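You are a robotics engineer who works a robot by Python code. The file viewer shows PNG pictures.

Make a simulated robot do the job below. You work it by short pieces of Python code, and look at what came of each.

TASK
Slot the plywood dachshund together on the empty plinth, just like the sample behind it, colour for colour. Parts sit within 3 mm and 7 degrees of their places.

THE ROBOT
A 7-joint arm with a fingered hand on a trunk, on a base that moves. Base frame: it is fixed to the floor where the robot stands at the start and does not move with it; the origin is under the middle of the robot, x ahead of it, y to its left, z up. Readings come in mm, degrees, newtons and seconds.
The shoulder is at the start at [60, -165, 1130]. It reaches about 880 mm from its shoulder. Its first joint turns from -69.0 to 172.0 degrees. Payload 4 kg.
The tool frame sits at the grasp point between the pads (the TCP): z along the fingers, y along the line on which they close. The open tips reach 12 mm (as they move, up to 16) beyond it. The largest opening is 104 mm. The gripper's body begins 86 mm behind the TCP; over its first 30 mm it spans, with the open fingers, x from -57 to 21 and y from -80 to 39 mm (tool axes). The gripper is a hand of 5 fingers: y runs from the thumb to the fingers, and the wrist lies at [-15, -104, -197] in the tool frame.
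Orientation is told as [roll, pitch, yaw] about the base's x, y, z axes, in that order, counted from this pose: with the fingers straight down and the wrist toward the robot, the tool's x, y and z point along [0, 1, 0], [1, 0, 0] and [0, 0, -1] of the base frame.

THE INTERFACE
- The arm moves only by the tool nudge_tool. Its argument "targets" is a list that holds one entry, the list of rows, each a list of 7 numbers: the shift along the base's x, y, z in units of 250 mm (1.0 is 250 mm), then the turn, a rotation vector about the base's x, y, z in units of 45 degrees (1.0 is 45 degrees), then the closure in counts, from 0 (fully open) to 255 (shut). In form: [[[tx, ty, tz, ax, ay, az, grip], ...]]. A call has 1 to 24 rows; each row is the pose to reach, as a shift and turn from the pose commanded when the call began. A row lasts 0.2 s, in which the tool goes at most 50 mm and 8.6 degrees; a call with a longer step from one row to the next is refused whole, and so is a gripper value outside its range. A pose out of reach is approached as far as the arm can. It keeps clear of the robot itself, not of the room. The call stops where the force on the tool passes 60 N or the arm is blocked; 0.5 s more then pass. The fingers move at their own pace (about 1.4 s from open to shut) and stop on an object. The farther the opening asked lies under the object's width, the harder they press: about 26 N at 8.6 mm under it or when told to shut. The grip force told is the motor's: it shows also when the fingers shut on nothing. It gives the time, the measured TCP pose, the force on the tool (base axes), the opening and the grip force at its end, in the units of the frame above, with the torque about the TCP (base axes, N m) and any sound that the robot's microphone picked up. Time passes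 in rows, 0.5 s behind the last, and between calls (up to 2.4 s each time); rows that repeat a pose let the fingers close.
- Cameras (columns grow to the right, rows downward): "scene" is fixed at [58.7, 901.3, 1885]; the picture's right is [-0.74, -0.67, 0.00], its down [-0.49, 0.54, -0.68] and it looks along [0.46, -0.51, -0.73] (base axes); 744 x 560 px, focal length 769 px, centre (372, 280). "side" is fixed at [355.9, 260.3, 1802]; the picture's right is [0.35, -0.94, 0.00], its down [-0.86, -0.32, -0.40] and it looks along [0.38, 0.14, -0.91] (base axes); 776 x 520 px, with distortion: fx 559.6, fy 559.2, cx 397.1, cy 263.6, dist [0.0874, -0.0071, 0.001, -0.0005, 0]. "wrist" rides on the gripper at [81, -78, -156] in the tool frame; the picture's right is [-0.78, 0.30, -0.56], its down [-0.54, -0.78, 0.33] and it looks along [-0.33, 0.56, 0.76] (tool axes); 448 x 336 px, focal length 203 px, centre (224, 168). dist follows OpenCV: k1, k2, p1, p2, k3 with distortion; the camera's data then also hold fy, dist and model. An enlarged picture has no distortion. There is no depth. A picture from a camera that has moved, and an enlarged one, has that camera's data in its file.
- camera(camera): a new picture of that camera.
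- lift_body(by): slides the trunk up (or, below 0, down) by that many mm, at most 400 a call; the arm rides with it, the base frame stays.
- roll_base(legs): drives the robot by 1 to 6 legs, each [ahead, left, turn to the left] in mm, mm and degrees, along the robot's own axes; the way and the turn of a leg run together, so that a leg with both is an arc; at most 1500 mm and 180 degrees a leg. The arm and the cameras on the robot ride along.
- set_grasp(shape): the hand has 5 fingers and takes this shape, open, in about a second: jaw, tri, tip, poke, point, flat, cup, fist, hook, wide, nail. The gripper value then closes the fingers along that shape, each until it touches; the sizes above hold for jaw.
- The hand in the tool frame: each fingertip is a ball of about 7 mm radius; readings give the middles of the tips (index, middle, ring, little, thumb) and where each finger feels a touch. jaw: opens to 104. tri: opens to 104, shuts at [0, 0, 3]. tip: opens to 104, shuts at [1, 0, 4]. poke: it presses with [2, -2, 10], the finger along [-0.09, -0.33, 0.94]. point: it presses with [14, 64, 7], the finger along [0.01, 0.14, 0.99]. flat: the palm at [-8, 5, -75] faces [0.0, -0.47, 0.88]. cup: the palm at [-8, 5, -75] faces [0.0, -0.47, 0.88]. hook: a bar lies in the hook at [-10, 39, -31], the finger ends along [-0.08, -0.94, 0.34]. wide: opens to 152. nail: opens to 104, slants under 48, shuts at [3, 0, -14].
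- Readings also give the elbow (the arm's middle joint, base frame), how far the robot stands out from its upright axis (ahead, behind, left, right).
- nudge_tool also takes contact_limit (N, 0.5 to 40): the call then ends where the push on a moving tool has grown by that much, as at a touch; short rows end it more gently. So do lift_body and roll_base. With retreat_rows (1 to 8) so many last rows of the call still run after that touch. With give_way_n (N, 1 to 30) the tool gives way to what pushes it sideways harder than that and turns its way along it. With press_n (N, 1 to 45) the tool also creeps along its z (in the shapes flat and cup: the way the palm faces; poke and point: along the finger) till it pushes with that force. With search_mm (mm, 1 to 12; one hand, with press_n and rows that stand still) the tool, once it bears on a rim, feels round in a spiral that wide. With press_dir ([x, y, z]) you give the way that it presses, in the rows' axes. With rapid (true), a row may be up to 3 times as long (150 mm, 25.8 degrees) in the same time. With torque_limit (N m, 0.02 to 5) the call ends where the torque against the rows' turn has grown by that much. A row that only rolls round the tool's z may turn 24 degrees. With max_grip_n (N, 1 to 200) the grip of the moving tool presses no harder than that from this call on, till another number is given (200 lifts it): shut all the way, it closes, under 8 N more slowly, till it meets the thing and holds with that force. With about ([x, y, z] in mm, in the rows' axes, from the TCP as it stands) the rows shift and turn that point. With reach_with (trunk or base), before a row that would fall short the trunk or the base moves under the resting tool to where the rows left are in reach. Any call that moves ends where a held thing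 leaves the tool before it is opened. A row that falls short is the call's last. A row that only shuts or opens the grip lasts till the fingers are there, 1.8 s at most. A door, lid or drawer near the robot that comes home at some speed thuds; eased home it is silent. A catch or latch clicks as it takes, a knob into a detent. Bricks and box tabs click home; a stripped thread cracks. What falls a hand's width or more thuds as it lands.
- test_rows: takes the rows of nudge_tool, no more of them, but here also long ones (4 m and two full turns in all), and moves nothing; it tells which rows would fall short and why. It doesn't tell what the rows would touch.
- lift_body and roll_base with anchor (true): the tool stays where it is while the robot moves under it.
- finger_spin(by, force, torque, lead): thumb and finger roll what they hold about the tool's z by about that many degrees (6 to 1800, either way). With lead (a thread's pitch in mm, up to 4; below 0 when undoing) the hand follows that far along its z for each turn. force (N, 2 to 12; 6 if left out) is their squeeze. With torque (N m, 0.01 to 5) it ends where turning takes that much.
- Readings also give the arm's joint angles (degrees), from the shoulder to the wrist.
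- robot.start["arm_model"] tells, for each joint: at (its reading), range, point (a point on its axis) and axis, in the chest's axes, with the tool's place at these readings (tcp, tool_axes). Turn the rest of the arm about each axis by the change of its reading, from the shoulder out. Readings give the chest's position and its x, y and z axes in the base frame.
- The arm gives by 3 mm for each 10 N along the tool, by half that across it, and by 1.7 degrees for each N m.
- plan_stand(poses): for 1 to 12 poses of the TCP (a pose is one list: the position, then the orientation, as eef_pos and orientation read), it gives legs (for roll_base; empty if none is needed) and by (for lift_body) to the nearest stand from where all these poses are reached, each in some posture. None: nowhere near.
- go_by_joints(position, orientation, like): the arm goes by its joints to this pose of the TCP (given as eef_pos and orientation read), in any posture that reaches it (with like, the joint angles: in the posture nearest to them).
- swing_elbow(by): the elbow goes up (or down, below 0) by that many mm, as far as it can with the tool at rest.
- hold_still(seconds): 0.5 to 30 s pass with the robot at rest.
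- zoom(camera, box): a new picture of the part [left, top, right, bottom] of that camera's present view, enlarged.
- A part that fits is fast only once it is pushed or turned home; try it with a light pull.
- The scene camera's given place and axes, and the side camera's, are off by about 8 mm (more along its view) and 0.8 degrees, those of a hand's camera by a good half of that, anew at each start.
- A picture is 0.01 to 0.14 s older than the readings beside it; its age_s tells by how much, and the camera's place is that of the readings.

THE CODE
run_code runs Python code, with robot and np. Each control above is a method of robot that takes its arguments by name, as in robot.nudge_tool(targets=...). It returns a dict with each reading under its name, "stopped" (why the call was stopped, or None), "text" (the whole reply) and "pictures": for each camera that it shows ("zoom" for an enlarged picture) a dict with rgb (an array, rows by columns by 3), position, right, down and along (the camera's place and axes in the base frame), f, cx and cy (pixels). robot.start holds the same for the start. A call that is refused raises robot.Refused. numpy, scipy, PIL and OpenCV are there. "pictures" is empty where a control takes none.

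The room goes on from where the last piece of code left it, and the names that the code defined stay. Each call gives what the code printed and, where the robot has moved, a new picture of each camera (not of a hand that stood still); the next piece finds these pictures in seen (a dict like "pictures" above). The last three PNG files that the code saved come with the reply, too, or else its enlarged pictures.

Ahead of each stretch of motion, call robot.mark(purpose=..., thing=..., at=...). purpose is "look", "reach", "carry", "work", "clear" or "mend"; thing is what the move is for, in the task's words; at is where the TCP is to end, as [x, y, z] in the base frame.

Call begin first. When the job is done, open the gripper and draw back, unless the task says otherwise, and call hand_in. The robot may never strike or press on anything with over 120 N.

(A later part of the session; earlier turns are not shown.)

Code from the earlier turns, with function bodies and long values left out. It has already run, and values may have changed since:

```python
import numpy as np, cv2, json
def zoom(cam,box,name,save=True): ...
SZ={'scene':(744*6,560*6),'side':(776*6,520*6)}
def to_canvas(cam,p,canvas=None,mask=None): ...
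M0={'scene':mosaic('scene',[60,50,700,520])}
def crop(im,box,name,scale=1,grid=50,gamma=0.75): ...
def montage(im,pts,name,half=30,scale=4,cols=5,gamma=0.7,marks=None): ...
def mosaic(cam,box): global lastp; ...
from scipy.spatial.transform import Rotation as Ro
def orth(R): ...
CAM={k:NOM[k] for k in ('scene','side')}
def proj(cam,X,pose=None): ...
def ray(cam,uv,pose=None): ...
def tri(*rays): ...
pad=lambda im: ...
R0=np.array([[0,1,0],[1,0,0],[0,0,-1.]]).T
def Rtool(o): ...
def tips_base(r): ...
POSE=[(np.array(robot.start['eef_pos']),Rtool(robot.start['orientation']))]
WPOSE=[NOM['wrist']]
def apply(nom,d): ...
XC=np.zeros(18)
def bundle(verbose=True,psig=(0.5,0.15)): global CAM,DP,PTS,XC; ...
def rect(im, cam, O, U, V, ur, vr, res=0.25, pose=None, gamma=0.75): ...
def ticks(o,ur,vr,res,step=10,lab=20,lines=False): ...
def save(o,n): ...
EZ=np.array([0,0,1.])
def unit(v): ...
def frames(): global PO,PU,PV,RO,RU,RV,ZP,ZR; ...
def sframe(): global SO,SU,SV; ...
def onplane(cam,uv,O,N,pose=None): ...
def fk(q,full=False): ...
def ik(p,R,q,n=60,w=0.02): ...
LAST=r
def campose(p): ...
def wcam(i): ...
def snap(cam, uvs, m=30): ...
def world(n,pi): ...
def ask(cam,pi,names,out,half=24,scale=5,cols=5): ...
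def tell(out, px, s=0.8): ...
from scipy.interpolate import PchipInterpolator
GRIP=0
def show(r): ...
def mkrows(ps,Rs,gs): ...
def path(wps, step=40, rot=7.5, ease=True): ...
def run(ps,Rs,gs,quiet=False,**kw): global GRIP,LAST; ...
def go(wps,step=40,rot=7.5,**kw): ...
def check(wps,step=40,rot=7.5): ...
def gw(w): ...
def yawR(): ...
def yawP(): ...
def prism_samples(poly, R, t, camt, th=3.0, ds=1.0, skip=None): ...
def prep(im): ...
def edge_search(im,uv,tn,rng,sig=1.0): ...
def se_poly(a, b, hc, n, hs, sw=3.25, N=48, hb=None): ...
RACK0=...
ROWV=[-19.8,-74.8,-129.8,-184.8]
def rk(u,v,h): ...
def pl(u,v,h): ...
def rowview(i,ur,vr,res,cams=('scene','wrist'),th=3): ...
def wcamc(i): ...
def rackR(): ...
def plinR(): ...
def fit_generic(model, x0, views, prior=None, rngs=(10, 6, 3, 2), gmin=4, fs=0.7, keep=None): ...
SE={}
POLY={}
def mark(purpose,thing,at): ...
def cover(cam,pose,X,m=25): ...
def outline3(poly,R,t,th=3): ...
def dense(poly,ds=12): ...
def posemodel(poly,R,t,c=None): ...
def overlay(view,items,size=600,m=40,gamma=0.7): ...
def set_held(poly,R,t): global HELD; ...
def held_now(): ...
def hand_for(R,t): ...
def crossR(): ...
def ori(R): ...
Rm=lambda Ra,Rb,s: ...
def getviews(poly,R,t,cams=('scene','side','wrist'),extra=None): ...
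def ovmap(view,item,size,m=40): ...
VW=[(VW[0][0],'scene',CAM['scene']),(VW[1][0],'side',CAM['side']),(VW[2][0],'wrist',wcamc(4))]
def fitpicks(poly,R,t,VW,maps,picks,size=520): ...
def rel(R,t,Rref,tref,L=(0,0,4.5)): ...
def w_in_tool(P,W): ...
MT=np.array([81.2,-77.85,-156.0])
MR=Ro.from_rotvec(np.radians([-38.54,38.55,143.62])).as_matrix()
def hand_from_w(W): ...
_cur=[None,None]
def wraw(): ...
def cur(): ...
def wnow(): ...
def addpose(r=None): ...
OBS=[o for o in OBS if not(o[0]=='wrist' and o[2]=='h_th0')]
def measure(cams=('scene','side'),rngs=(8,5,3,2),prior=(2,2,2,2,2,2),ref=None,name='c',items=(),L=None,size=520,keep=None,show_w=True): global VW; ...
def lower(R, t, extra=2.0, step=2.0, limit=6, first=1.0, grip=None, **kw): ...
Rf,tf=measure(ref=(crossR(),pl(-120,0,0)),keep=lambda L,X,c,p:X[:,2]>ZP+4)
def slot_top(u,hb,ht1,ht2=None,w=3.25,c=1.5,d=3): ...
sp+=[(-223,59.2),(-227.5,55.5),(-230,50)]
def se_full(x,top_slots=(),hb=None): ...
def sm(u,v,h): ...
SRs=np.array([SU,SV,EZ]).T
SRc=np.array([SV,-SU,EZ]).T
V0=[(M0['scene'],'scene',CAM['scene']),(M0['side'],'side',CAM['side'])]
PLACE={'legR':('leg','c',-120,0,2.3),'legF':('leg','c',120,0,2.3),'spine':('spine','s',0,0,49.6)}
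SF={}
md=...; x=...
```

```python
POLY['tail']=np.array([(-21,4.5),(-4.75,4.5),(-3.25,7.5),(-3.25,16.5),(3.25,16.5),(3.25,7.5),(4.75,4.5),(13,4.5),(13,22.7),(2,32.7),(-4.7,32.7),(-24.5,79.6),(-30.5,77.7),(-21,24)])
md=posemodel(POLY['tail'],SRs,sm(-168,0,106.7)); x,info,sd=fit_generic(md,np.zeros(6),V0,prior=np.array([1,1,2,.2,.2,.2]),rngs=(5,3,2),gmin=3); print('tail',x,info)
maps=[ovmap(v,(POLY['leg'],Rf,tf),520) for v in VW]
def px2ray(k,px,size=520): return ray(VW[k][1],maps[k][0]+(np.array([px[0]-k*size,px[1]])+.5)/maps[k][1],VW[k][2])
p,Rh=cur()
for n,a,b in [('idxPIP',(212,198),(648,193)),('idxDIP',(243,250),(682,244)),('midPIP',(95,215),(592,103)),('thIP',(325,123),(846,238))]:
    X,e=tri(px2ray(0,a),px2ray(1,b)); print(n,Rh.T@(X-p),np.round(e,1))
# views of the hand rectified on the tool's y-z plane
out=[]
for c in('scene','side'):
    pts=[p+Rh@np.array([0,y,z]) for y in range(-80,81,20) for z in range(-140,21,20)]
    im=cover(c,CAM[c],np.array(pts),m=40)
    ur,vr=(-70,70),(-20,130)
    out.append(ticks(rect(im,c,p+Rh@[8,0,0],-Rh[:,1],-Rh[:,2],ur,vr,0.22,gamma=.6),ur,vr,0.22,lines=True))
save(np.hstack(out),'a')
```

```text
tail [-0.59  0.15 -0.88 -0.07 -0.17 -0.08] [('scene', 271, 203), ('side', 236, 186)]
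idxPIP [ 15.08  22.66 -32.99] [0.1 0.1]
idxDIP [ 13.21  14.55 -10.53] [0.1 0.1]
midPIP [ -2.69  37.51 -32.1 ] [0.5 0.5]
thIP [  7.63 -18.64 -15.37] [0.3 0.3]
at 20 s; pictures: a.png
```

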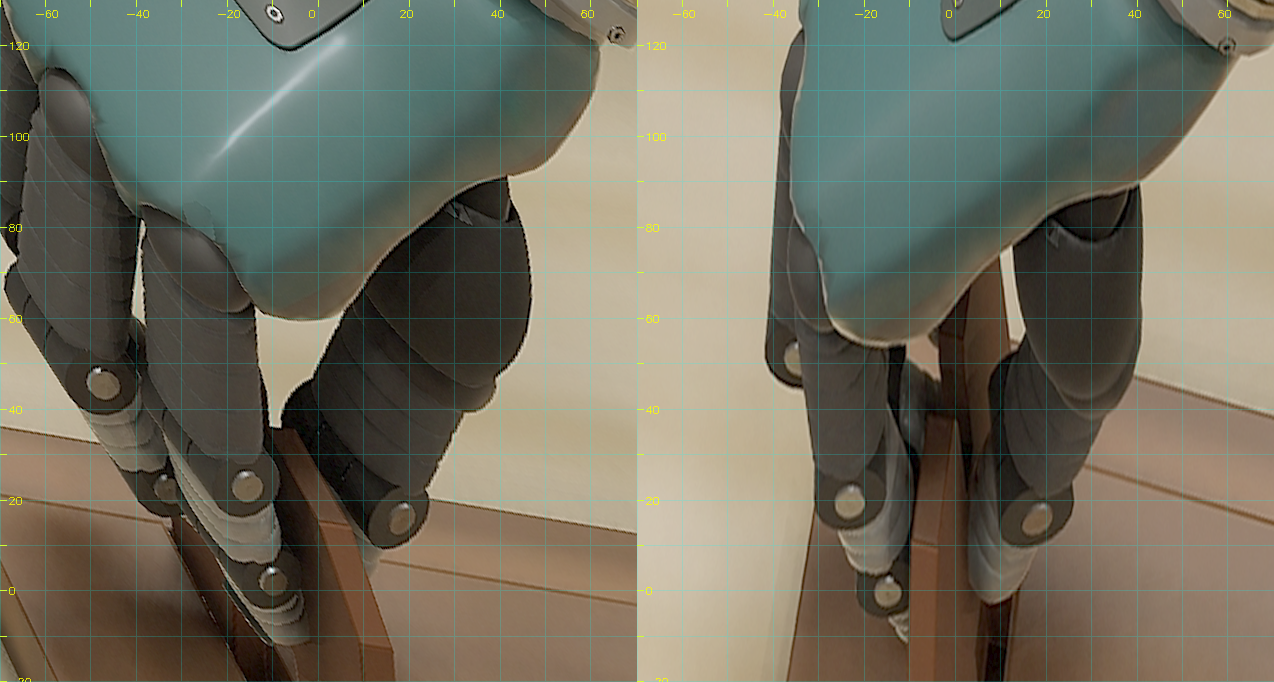

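```python
def grasp_pose(n,da,h,lean=0,dv=0,roll=0):
    # da: TCP along the rack's u from the part's middle; lean>0 leans the hand toward the robot
    u0,row=RACK0[n]; R=Ro.from_rotvec(np.radians(yawR())*EZ).as_matrix()@Ro.from_euler('xy',[roll,-lean],degrees=True).as_matrix()@R0
    return rk(u0+da,ROWV[row]+dv,h)-R[:,2]*3,R   # h is the height of the fingertip balls
p0,Rh0=cur()
mark('clear','rear leg piece',p0+50*EZ)
run([p0],[Rh0],[gw(20)],quiet=True)
pg,Rg=grasp_pose('legF',12.5,64,lean=5.5,dv=-1.5); print(pg,ori(Rg),Rg[:,2])
mark('reach','front leg piece',pg)
p0,Rh0=cur()
wps=[(p0+42*EZ,Rh0,None),(pl(-95,-15,135),Rm(Rh0,Rg,0.12),None),(rk(70,-78,140),Rm(Rh0,Rg,0.8),None),(pg+55*EZ,Rg,None)]
check(wps); go(wps); print(cur()[0]-wps[-1][0],LAST['fingertips'])
p,Rh=cur()
vs=[(cover(c,pose,np.array([p+Rh@[0,40,-30],p,rk(180,-75,96),rk(210,-20,120)]),m=120),c,pose) for c,pose in (('scene',CAM['scene']),('side',CAM['side']))]
save(np.hstack([overlay(v,[(POLY['leg'],rackR(),rk(180,ROWV[1],0)+50*EZ)],700,m=100) for v in vs]),'a')
```

```text
[615.58 122.99 866.18] [ 0.  -5.5 -2.6] [ 0.1 -0.  -1. ]
17 every row is in reach
fingertips at the last pose, as now bent (base frame): [[633.0, 126.0, 918.0], [631.0, 109.0, 918.0], [631.0, 92.0, 922.0], [630.0, 77.0, 934.0], [597.0, 122.0, 916.0]]
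pos [615.1, 120.3, 917.7] ori [-0.1, -5.6, -2.7] F [0.4, -0.7, 0.4] T [0.01, -0.01, -0.03] w 20.4 gf 0.0 stop None
    ["joints allow a turn about the tool's z of: [120.0, -20.0]"]
[-1.43 -2.59 -2.72] [[6.7, 17.8, 3.5], [-10.8, 16.9, 4.1], [-27.8, 18.5, 0.4], [-42.8, 19.2, -12.5], [-0.3, -18.3, 2.9]]
at 26 s; pictures: scene, wrist, side, a.png
```

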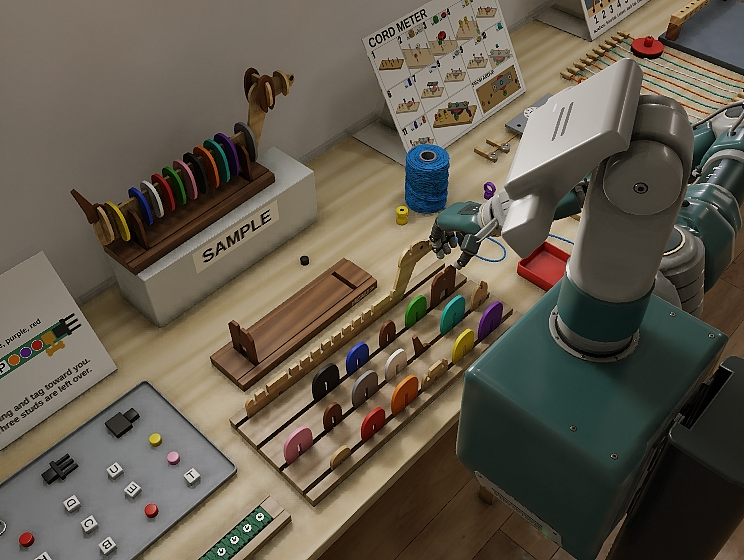

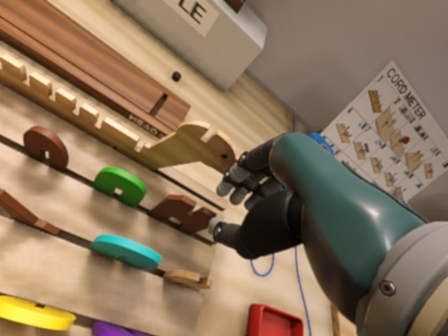

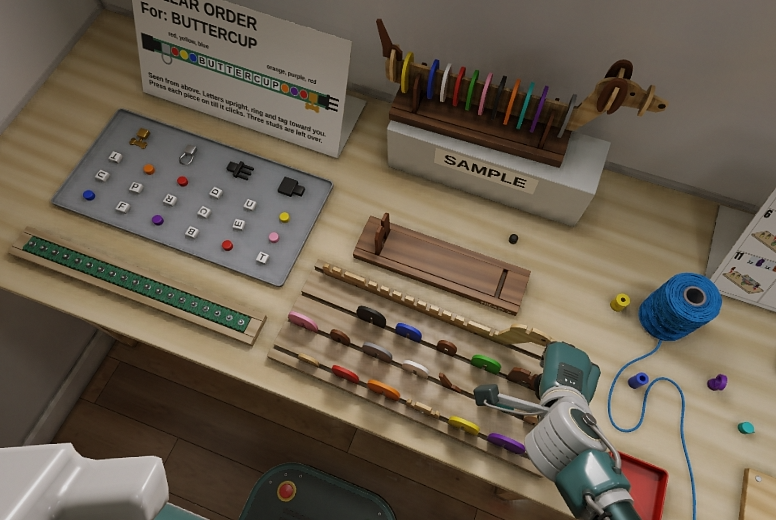

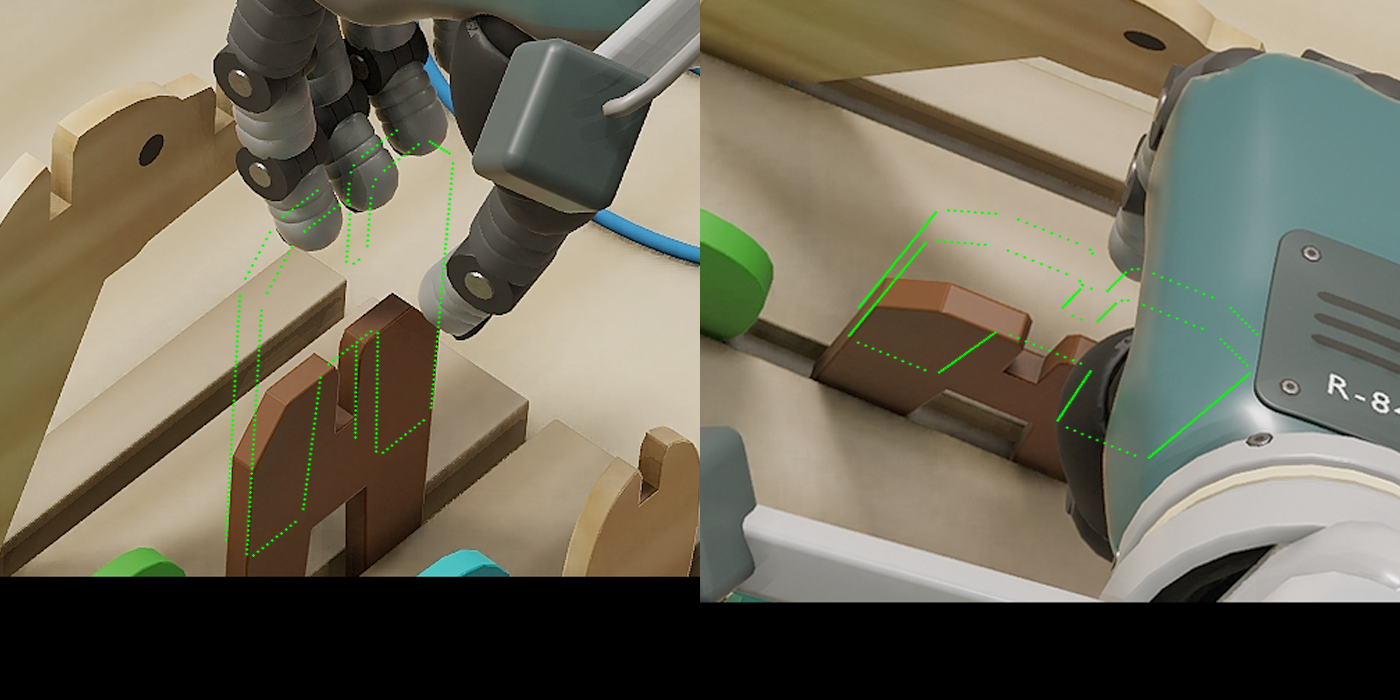

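```python
i=addpose(); print(i)
im=ask('wrist',i,['plBR','plFR','plFRb','eye','nose','lTR','lBR','r2','r4','rBR'],'a')
imd=ask('side',i,['h_A','h_B','h_C'],'b',cols=3)
```

```text
5
a [(0, 'plBR'), (1, 'plFR'), (2, 'plFRb'), (3, 'eye'), (4, 'nose'), (5, 'lTR'), (6, 'lBR'), (7, 'r2'), (8, 'rBR')]
b [(0, 'h_A'), (1, 'h_B'), (2, 'h_C')]
at 26 s; pictures: a.png, b.png
```

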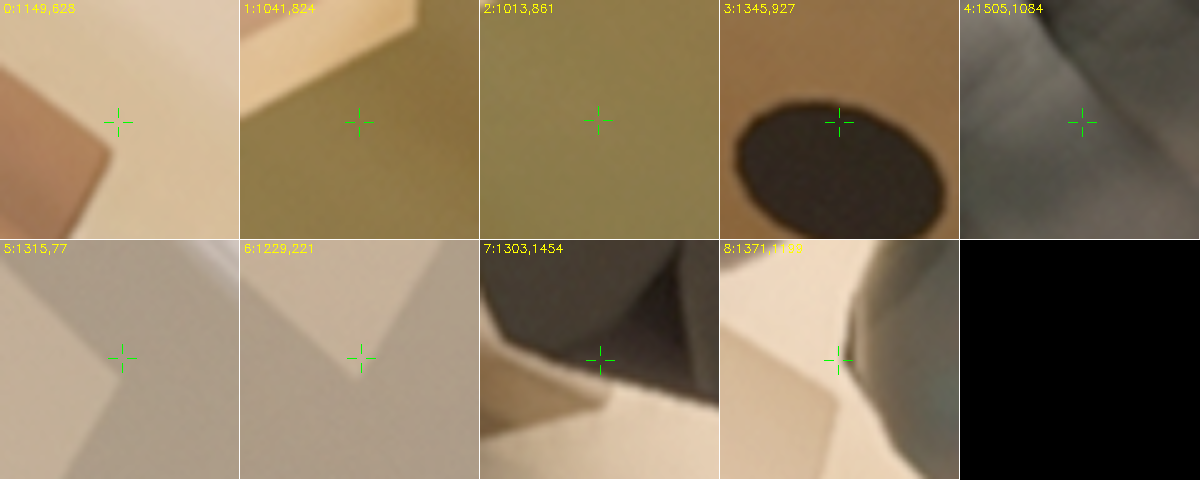

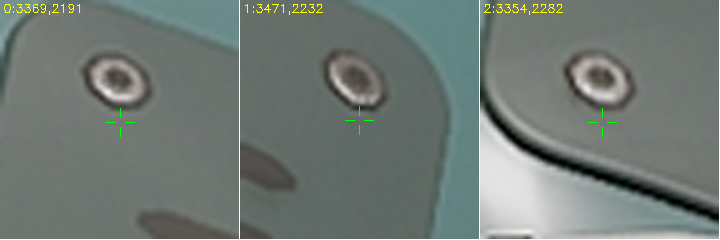

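```python
tell('a',{0:(114,150),3:(840,176),5:(121,378),6:(360,383),7:(607,405),8:(840,401)})
tell('b',{0:(117,80),1:(355,80),2:(600,80)},0.6)
bundle(False,psig=(0.8,0.12)); frames(); print(DP)
pg,Rg=grasp_pose('legF',12.5,64,lean=5.5,dv=-1.5)
p0,Rh0=cur(); off=DP[5,:3].copy(); print(pg-(p0+off))
pg2=pg-off
zs=np.linspace(p0[2],pg2[2],12)[1:]
run([np.r_[pg2[:2],z] for z in zs],[Rg]*11,[GRIP]*11,contact_limit=3)
print(cur()[0]-pg2)
def locate(poly,R,t,keep=lambda L,X,c,p:L[:,2]>21,name='a'):
    # where the wrist camera sees a resting part, against where it is known to be: gives the error of the pose reading
    wp=wnow(); vw=(cover('wrist',wp,outline3(dense(poly),R,t)[0],m=40),'wrist',wp)
    md=posemodel(poly,R,t); x,info,sd=fit_generic(md,np.zeros(6),[vw],prior=np.array([2,2,2,.15,.15,.15]),keep=keep)
    _,Rf,tf=md(x); print('seen off by',x,info)
    if name: save(overlay(vw,[(poly,Rf,tf)],600,m=60),name)
    p,Rh=cur(); print('part in tool',Rh.T@(tf+Rf@np.array([0,0,(p-tf)[2]])-p))
    return Rf,tf
Rf,tf=locate(POLY['leg'],rackR(),rk(180,ROWV[1],0))
```

```text
cost 54.394632728061964 188
[[-4.53  1.98  1.59  0.01 -1.17  0.21]
 [-9.23 -1.61 -1.5  -0.28 -0.04  0.25]
 [-1.43 -3.83 -2.21 -0.37  0.19  0.52]]
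sd plFL [0.62 0.5  0.96] rFL [0.59 0.61 0.96]
rack [700.13 311.61 818.82] -2.69273235831874 plinth [787.23 342.25 818.91] -1.0791468457350841
[[-0.57 -0.54  0.22 -0.06  0.04 -0.06]
 [ 0.78  0.08 -0.55 -0.03 -0.02  0.03]
 [-0.39 -0.12  0.06  0.03 -0.06 -0.05]
 [-0.53  0.22 -0.21  0.03  0.02  0.  ]
 [-0.39 -0.17  0.35 -0.03 -0.02  0.02]
 [ 1.1   0.4   0.14  0.04 -0.01 -0.01]]
[ -0.66   2.12 -52.3 ]
pos [614.4, 123.0, 868.1] ori [0.1, -5.5, -2.5] F [-1.3, 0.5, -0.3] T [-0.02, -0.04, -0.01] w 20.4 gf 0.1 stop None
    ["joints allow a turn about the tool's z of: [120.0, -20.0]"]
[0.85 2.08 3.47]
seen off by [-0.46  0.37 -0.07 -0.02  0.   -0.09] [('wrist', 399, 222)]
part in tool [11.3   2.52  0.23]
at 28 s; pictures: scene, wrist, side, a.png
```

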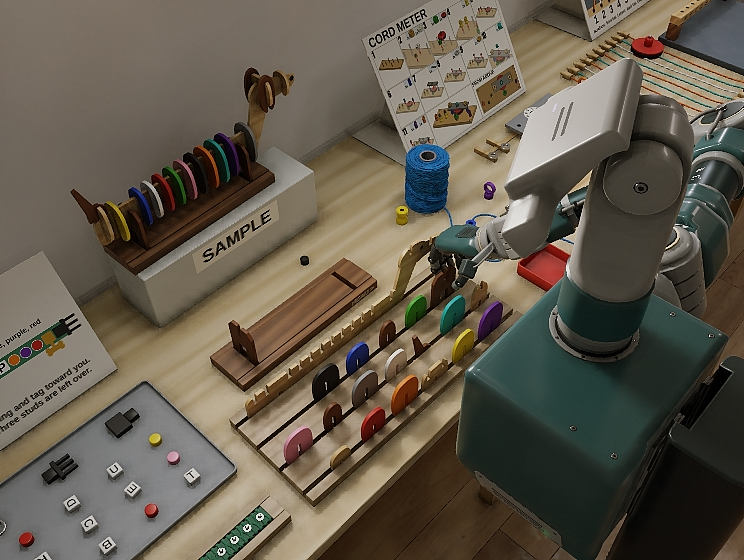

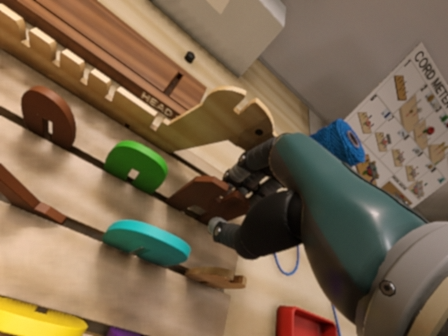

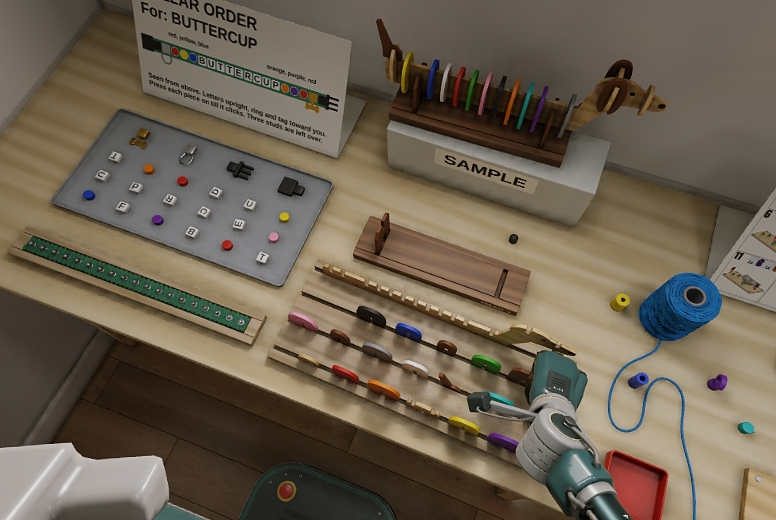

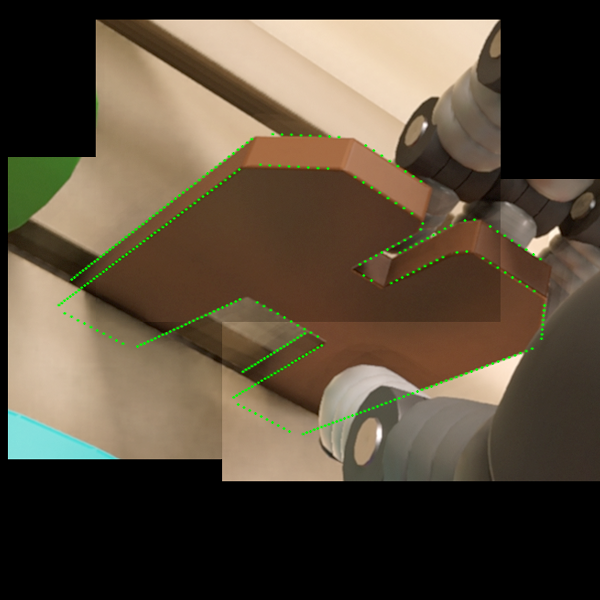

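```python
LOG=[]; ERR=np.array([-0.6,-0.5,0.8])
def run(ps,Rs,gs,quiet=False,**kw):
    global LAST,GRIP,ERR
    p0,Rc=cur(); done=np.zeros(3); Rd=np.eye(3)
    for k in range(0,len(ps),24):
        rows=[[float(v) for v in np.r_[(p-p0-done)/250,np.degrees(Ro.from_matrix(R@Rc.T@Rd.T).as_rotvec())/45,g]] for p,R,g in zip(ps[k:k+24],Rs[k:k+24],gs[k:k+24])]
        LAST=robot.nudge_tool(targets=[rows],**kw); GRIP=float(gs[k:k+24][-1]); done=ps[k:k+24][-1]-p0; Rd=Rs[k:k+24][-1]@Rc.T
        if LAST['stopped']: break
    if not quiet or LAST['stopped']: show(LAST)
    e=cur()[0]-ps[-1]
    ERR=np.zeros(3) if LAST['stopped'] else ERR+e
    LOG.append((ps[-1],e,ERR.copy()))
    if not quiet: print('  off aim',e,'off command',ERR)
    return LAST
def show(r):
    print('pos',r['eef_pos'],'ori',r['orientation'],'F',r.get('mean force',r['force']),'T',r['ft_torque'],'w',r['width'],'gf',r['grasp_force'],'stop',(r['stopped'] or '')[:70])
    ex=[l for l in r['text'].split('\n') if not l.startswith(('clock','eef_pos','orientation','force:','mean force','ft_torque','width','grasp_force','shape','fingertips','joint','elbow','trunk travel','robot x','stands out','chest','stopped'))]
    if ex: print('   ',ex)
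p0,Rh0=cur(); p1=p0+2.0*RV
run([p1,p1],[Rh0,Rh0],[gw(14),255]); print(LAST['fingertips'])
```

```text
pos [615.4, 122.9, 869.5] ori [0.2, -5.2, -2.7] F [1.2, -0.8, 0.3] T [0.0, -0.02, -0.02] w 0.0 gf 26.0 stop 
    ['touch: [[8.3, 2.2, 3.5], [-9.6, 3.5, 3.5], -, -, [1.5, -3.1, 2.9]]']
  off aim [-0.7  -1.28 -0.16] off command [-1.3  -1.78  0.64]
[[8.3, 6.9, 5.3], [-10.1, 8.1, 4.5], [-28.6, 1.1, 0.6], [-43.1, 2.9, -11.8], [1.3, -7.2, 1.6]]
at 30 s; pictures: scene, wrist, side
```

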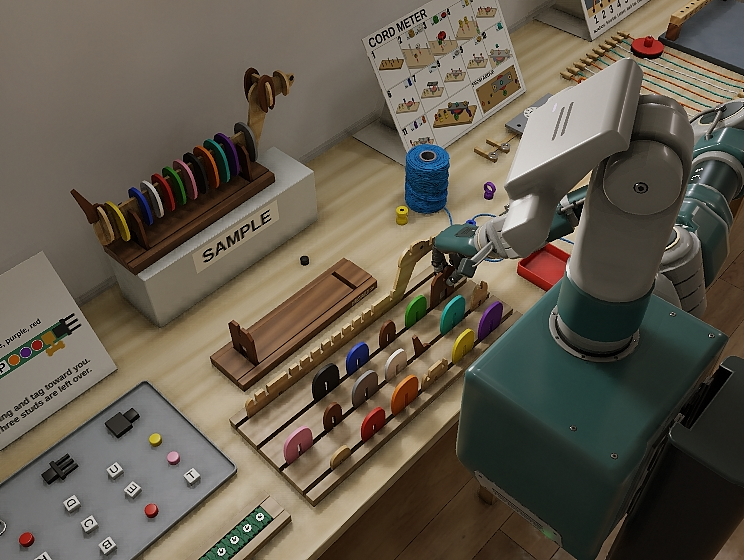

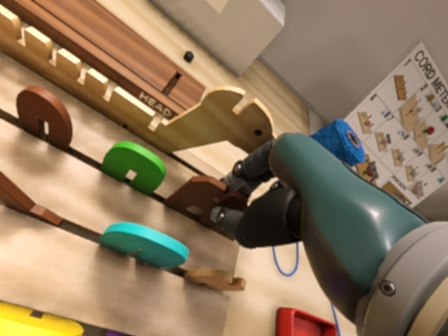

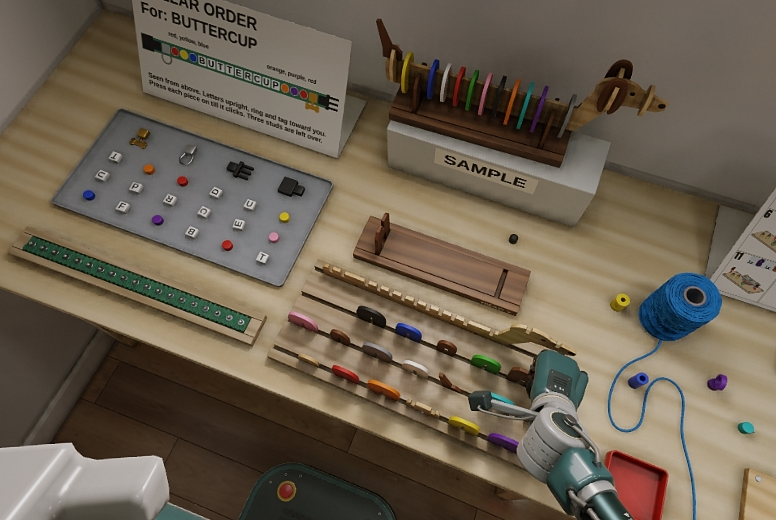

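```python
def path(wps,step=40,rot=7.5,up=(0.4,0.8),down=(0.7,0.35,0.12)):
    p0,Rc=cur(); Ps=[p0];Rs=[Rc];Gs=[GRIP]
    for p,R,g in wps: Ps.append(np.array(p,float)); Rs.append(Rs[-1] if R is None else R); Gs.append(Gs[-1] if g is None else g)
    Ps=np.array(Ps); rv=np.array([Ro.from_matrix(R@Rc.T).as_rotvec() for R in Rs])
    d=np.maximum(np.maximum(np.linalg.norm(np.diff(Ps,axis=0),axis=1)/step,np.degrees(np.linalg.norm(np.diff(rv,axis=0),axis=1))/rot),0.3)
    s=np.r_[0,np.cumsum(d)]
    f=PchipInterpolator(s,np.c_[Ps,rv,Gs]); ss=np.linspace(0,s[-1],800); v=f(ss)
    dd=np.maximum(np.linalg.norm(np.diff(v[:,:3],axis=0),axis=1)/step,np.degrees(np.linalg.norm(np.diff(v[:,3:6],axis=0),axis=1))/rot)+1e-6
    L=np.r_[0,np.cumsum(dd)]
    if L[-1]>1.5: inc=np.r_[up,np.ones(max(0,int(np.ceil(L[-1]-sum(up)-sum(down))))),down]
    else: inc=np.ones(max(1,int(np.ceil(L[-1]))))
    t=np.cumsum(inc)/inc.sum()*L[-1]
    v=f(np.interp(t,L,ss))
    return v[:,:3],[Ro.from_rotvec(a).as_matrix()@Rc for a in v[:,3:6]],np.clip(np.round(v[:,6]),0,255)
def check(wps,step=40,rot=7.5):
    ps,Rs,gs=path(wps,step,rot); t=robot.test_rows(targets=[mkrows(ps,Rs,gs)[:24]])['text'].split('\n'); print(len(ps),'rows:',[l for l in t if not l.startswith('fingertips')])
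    return 'every row is in reach' in t[0]
set_held(POLY['leg'],rackR(),rk(180,ROWV[1],0))
p0,Rh0=cur()
pt,Rt=hand_for(crossR(),pl(120,0,25)); print(pt,ori(Rt))
mark('carry','front leg piece',pt-23*EZ)
z=p0[2]
wps=[(p0+25*EZ,Rh0,255),(p0+88*EZ-3*RV,Rh0,None),(np.r_[rk(110,-68,0)[:2],z+108],Rm(Rh0,Rt,0.3),None),(np.r_[rk(72,-10,0)[:2],z+108],Rm(Rh0,Rt,0.65),None),(pt+[-10,3,45],Rm(Rh0,Rt,0.97),None),(pt,Rt,None)]
if check(wps): go(wps)
Rf,tf=measure(ref=(crossR(),pl(120,0,2.3)),rngs=(14,8,5,3,2),prior=(3,3,3,4,4,4))
```

```text
[797.11 221.28 894.57] [ 0.13 -5.11 88.97]
18 rows: ['every row is in reach']
pos [798.6, 221.6, 892.6] ori [0.1, -5.3, 88.8] F [0.7, -0.9, -0.4] T [0.01, 0.0, 0.0] w 0.0 gf 25.7 stop 
    ['touch: [[6.0, 2.0, 4.8], [-10.6, 3.3, 3.6], -, -, [-1.0, -3.1, 3.5]]']
  off aim [ 0.92  1.07 -2.18] off command [-0.38 -0.71 -1.54]
fit [ 1.63 -1.03  1.43 -2.78 -3.14 -0.25] [('scene', 478, 331), ('side', 305, 265)]
rel [ 5.88 -2.55 22.07] [-2.61 -3.31 -0.46]
at 34 s; pictures: scene, wrist, side, c.png
```

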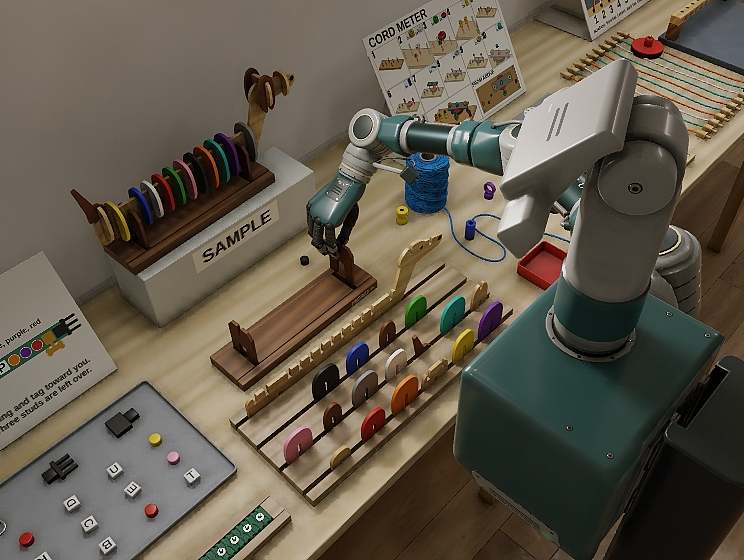

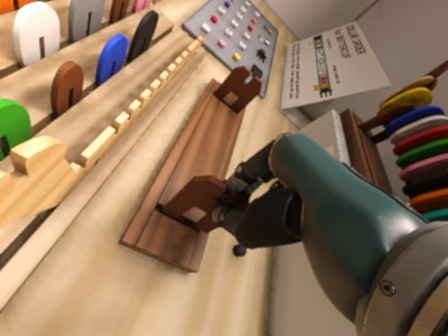

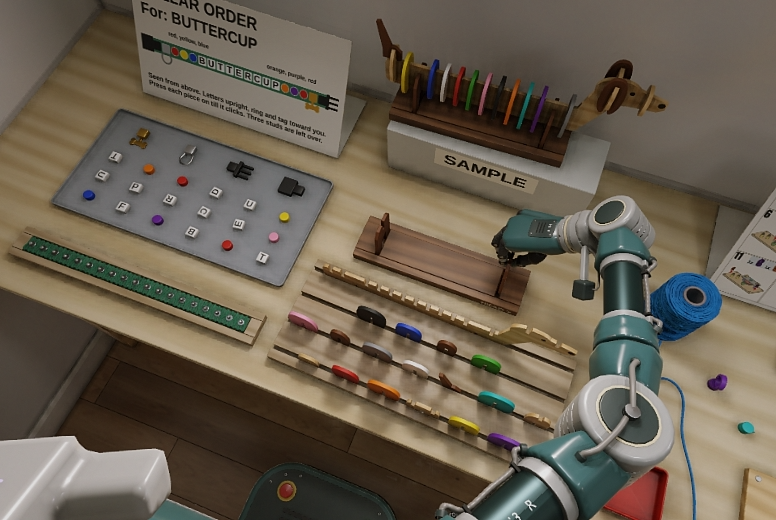

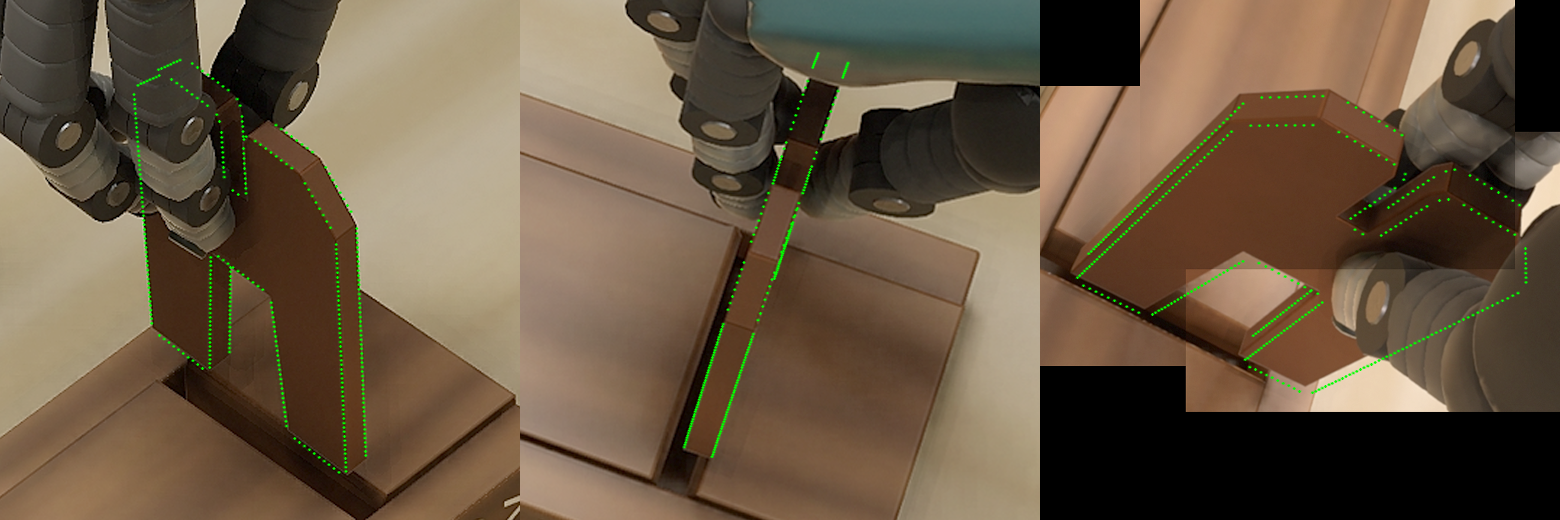

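```python
def square(R,t,n=3,bias=0.5):
    pt,Rt=hand_for(R,t); p0,Rh0=cur(); pt=pt+bias*np.clip(ERR,-3,3)
    ss=[(0.45,0.2),(0.85,0.6),(1,1)] if n==3 else [(0.7,0.4),(1,1)] if n==2 else [(k/n,(k/n)**1.5) for k in range(1,n+1)]
    return run([np.r_[(p0+(pt-p0)*a)[:2],p0[2]+(pt[2]-p0[2])*b] for a,b in ss],[Rm(Rh0,Rt,a) for a,b in ss],[GRIP]*len(ss))
square(crossR(),pl(120,0,19.5))
Rf,tf=measure(ref=(crossR(),pl(120,0,2.3)))
```

```text
pos [796.1, 220.6, 887.3] ori [3.4, -7.8, 88.9] F [-0.2, 0.2, -0.8] T [-0.02, 0.01, 0.03] w 0.0 gf 26.0 stop 
    ['touch: [[6.8, 2.3, 3.0], [-10.2, 2.8, 3.7], -, -, [-0.1, -3.5, 2.7]]']
  off aim [1.26 0.64 2.03] off command [ 0.88 -0.07  0.49]
fit [-1.86 -0.63 -1.15 -0.15 -0.12  0.23] [('scene', 479, 346), ('side', 331, 262)]
rel [-0.72 -0.55 17.32] [-0.22 -0.08  0.19]
at 36 s; pictures: scene, wrist, side, c.png
```

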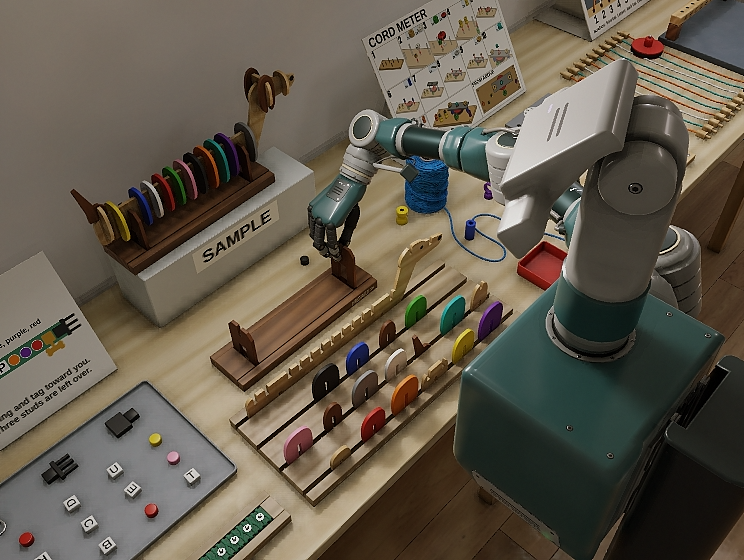

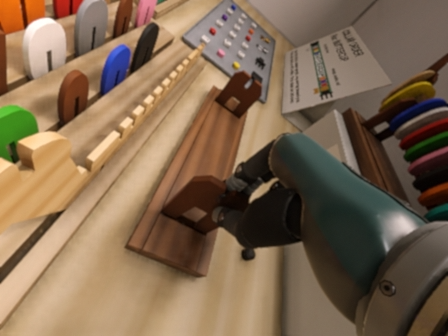

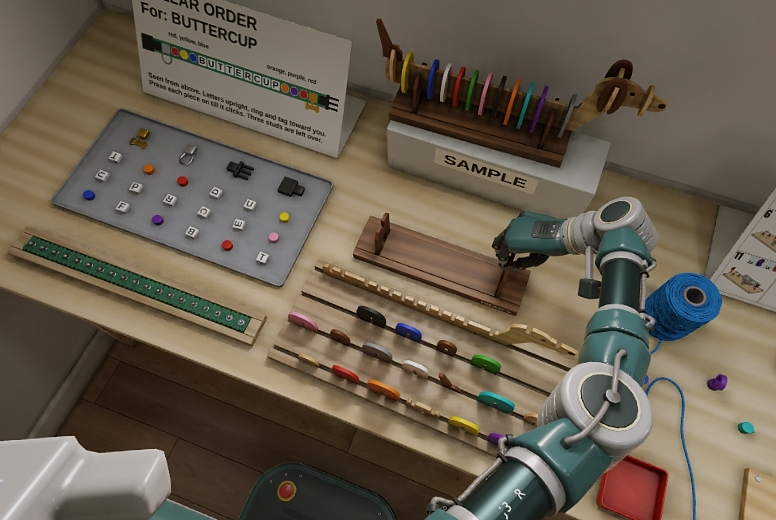

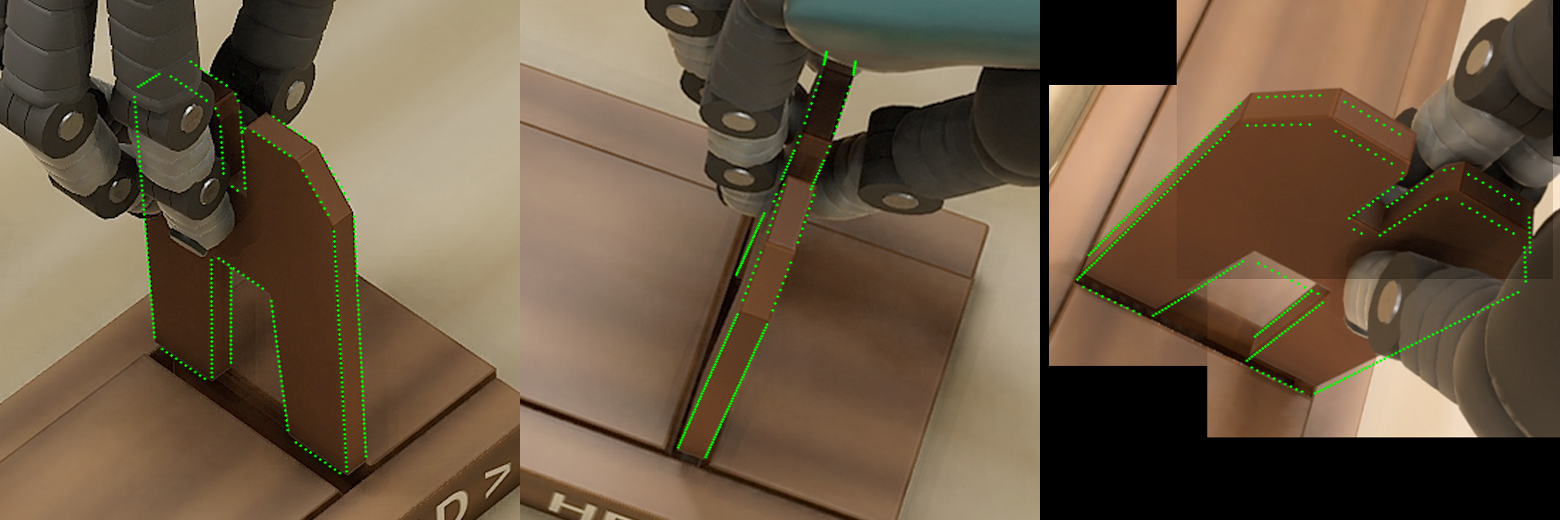

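```python
lower(crossR(),pl(120,0,2.3),extra=2.5,limit=5)
Rf,tf=measure(ref=(crossR(),pl(120,0,2.3)),keep=lambda L,X,c,p:X[:,2]>ZP+4)
```

```text
pos [796.2, 220.1, 870.1] ori [3.2, -8.0, 88.9] F [-1.3, -0.1, 4.8] T [-0.02, 0.0, 0.01] w 0.0 gf 26.2 stop 
    ['touch: [[6.7, 2.7, 3.7], [-12.0, 3.2, 2.8], -, -, [-0.5, -2.6, 3.2]]']
  off aim [-0.39 -0.55  1.77] off command [ 0.49 -0.63  2.27]
hand rel target [-0.39 -0.55 -0.73]
fit [ 0.5   0.06  0.33  0.15  0.02 -0.71] [('scene', 352, 251), ('side', 277, 206)]
rel [ 0.25 -0.4  -0.42] [ 0.14 -0.12 -0.55]
at 38 s; pictures: scene, wrist, side, c.png
```

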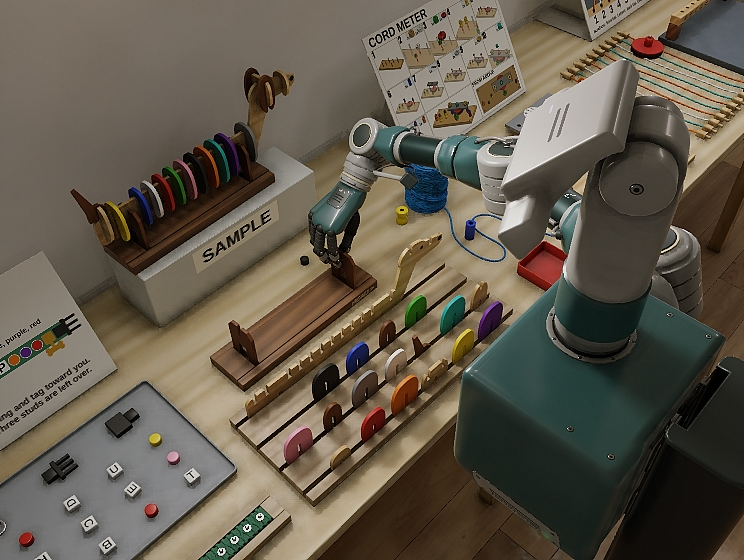

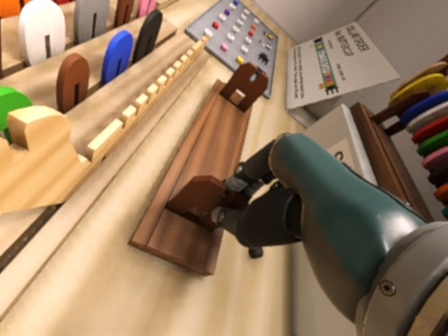

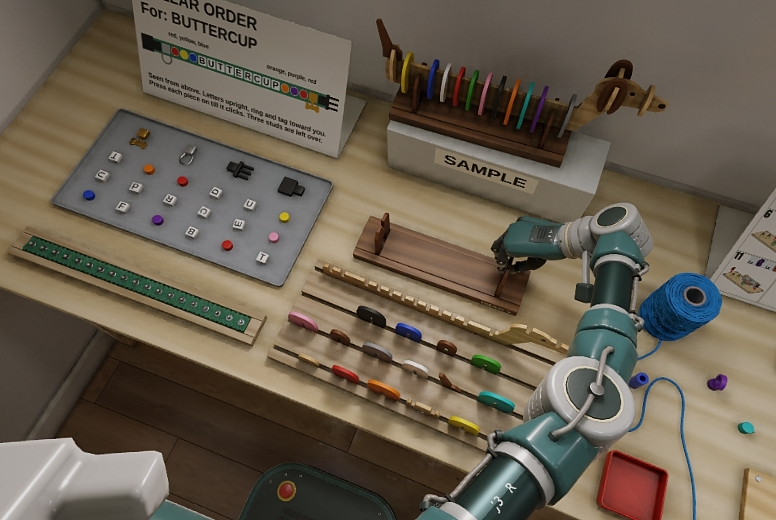

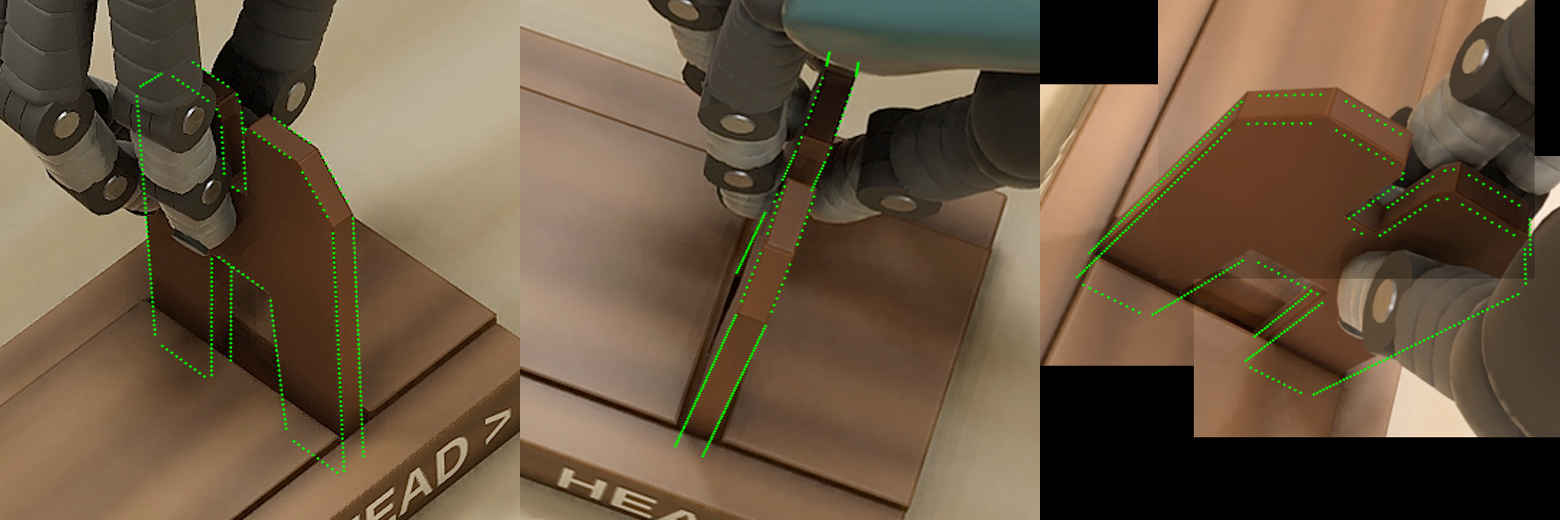

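```python
def com(P_):
    x,y=P_.T; x1,y1=np.roll(x,-1),np.roll(y,-1); c=x*y1-x1*y; A=c.sum()/2; return A,((x+x1)*c).sum()/6/A,((y+y1)*c).sum()/6/A
print(com(POLY['spine']),com(POLY['tail']))
RACK0['spine']=(-45.1,0)
p0,Rh0=cur()
mark('clear','front leg piece',p0+50*EZ)
run([p0],[Rh0],[gw(22)],quiet=True)
pg,Rg=grasp_pose('spine',com(POLY['spine'])[1],34,lean=3); print(pg)
mark('reach','spine',pg)
p0,Rh0=cur()
wps=[(p0+45*EZ,Rh0,None),(p0+[-15,20,80],Rm(Rh0,Rg,0.2),None),(pg+[8,-4,115],Rm(Rh0,Rg,0.85),None),(pg+90*EZ,Rg,None)]
if check(wps): go(wps)
LAST=robot.set_grasp(shape='tri'); GRIP=0; show(LAST); print(LAST['fingertips'])
p,Rh=cur()
pts=np.array([p+Rh@np.array([x,y,z]) for y in (-70,0,70) for z in (-90,-40,10) for x in(-50,10)])
wp=wnow()
vs=[(cover(c,pose,pts,m=30),c,pose) for c,pose in (('scene',CAM['scene']),('side',CAM['side']),('wrist',wp))]
def boxview(v,X,size=600,m=20):
    im,cam,pose=v; uv=proj(cam,X,pose); lo=np.maximum(uv.min(0)-m,0); hi=np.minimum(uv.max(0)+m,SZ[cam]); c=(lo+hi)/2; e=(hi-lo).max()/2; sc=size/(2*e); o=c-e
    out=cv2.warpAffine(im,np.array([[sc,0,(0.5-o[0])*sc-0.5],[0,sc,(0.5-o[1])*sc-0.5]]),(size,size),flags=cv2.INTER_CUBIC)
    return np.ascontiguousarray((255*(out/255.)**0.65).astype(np.uint8)),(o,sc)
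save(np.hstack([boxview(v,pts,520)[0] for v in vs]),'a')
```

```text
(np.float64(23717.507500000003), np.float64(43.99080365527447), np.float64(47.74545695832497)) (np.float64(1388.8849999999998), np.float64(-11.08221331019727), np.float64(32.27221716220805))
[680.25 313.65 836.31]
17 rows: ['every row is in reach']
pos [678.1, 312.1, 921.2] ori [0.3, -3.2, -2.8] F [-0.5, 0.3, -0.1] T [0.02, 0.01, 0.0] w 23.2 gf 0.1 stop 
  off aim [-2.34 -0.26 -5.23] off command [-0.56 -1.47 -1.62]
pos [677.9, 313.3, 921.4] ori [0.3, -3.1, -2.8] F [-0.5, 0.3, -0.2] T [0.02, 0.02, -0.01] w 96.2 gf 0.0 stop 
[[8.6, 58.4, 3.2], [-9.0, 57.8, 3.8], [-24.7, -8.7, -51.2], [-35.5, -9.3, -59.5], [0.2, -58.6, 1.5]]
at 46 s; pictures: scene, wrist, side, a.png
```

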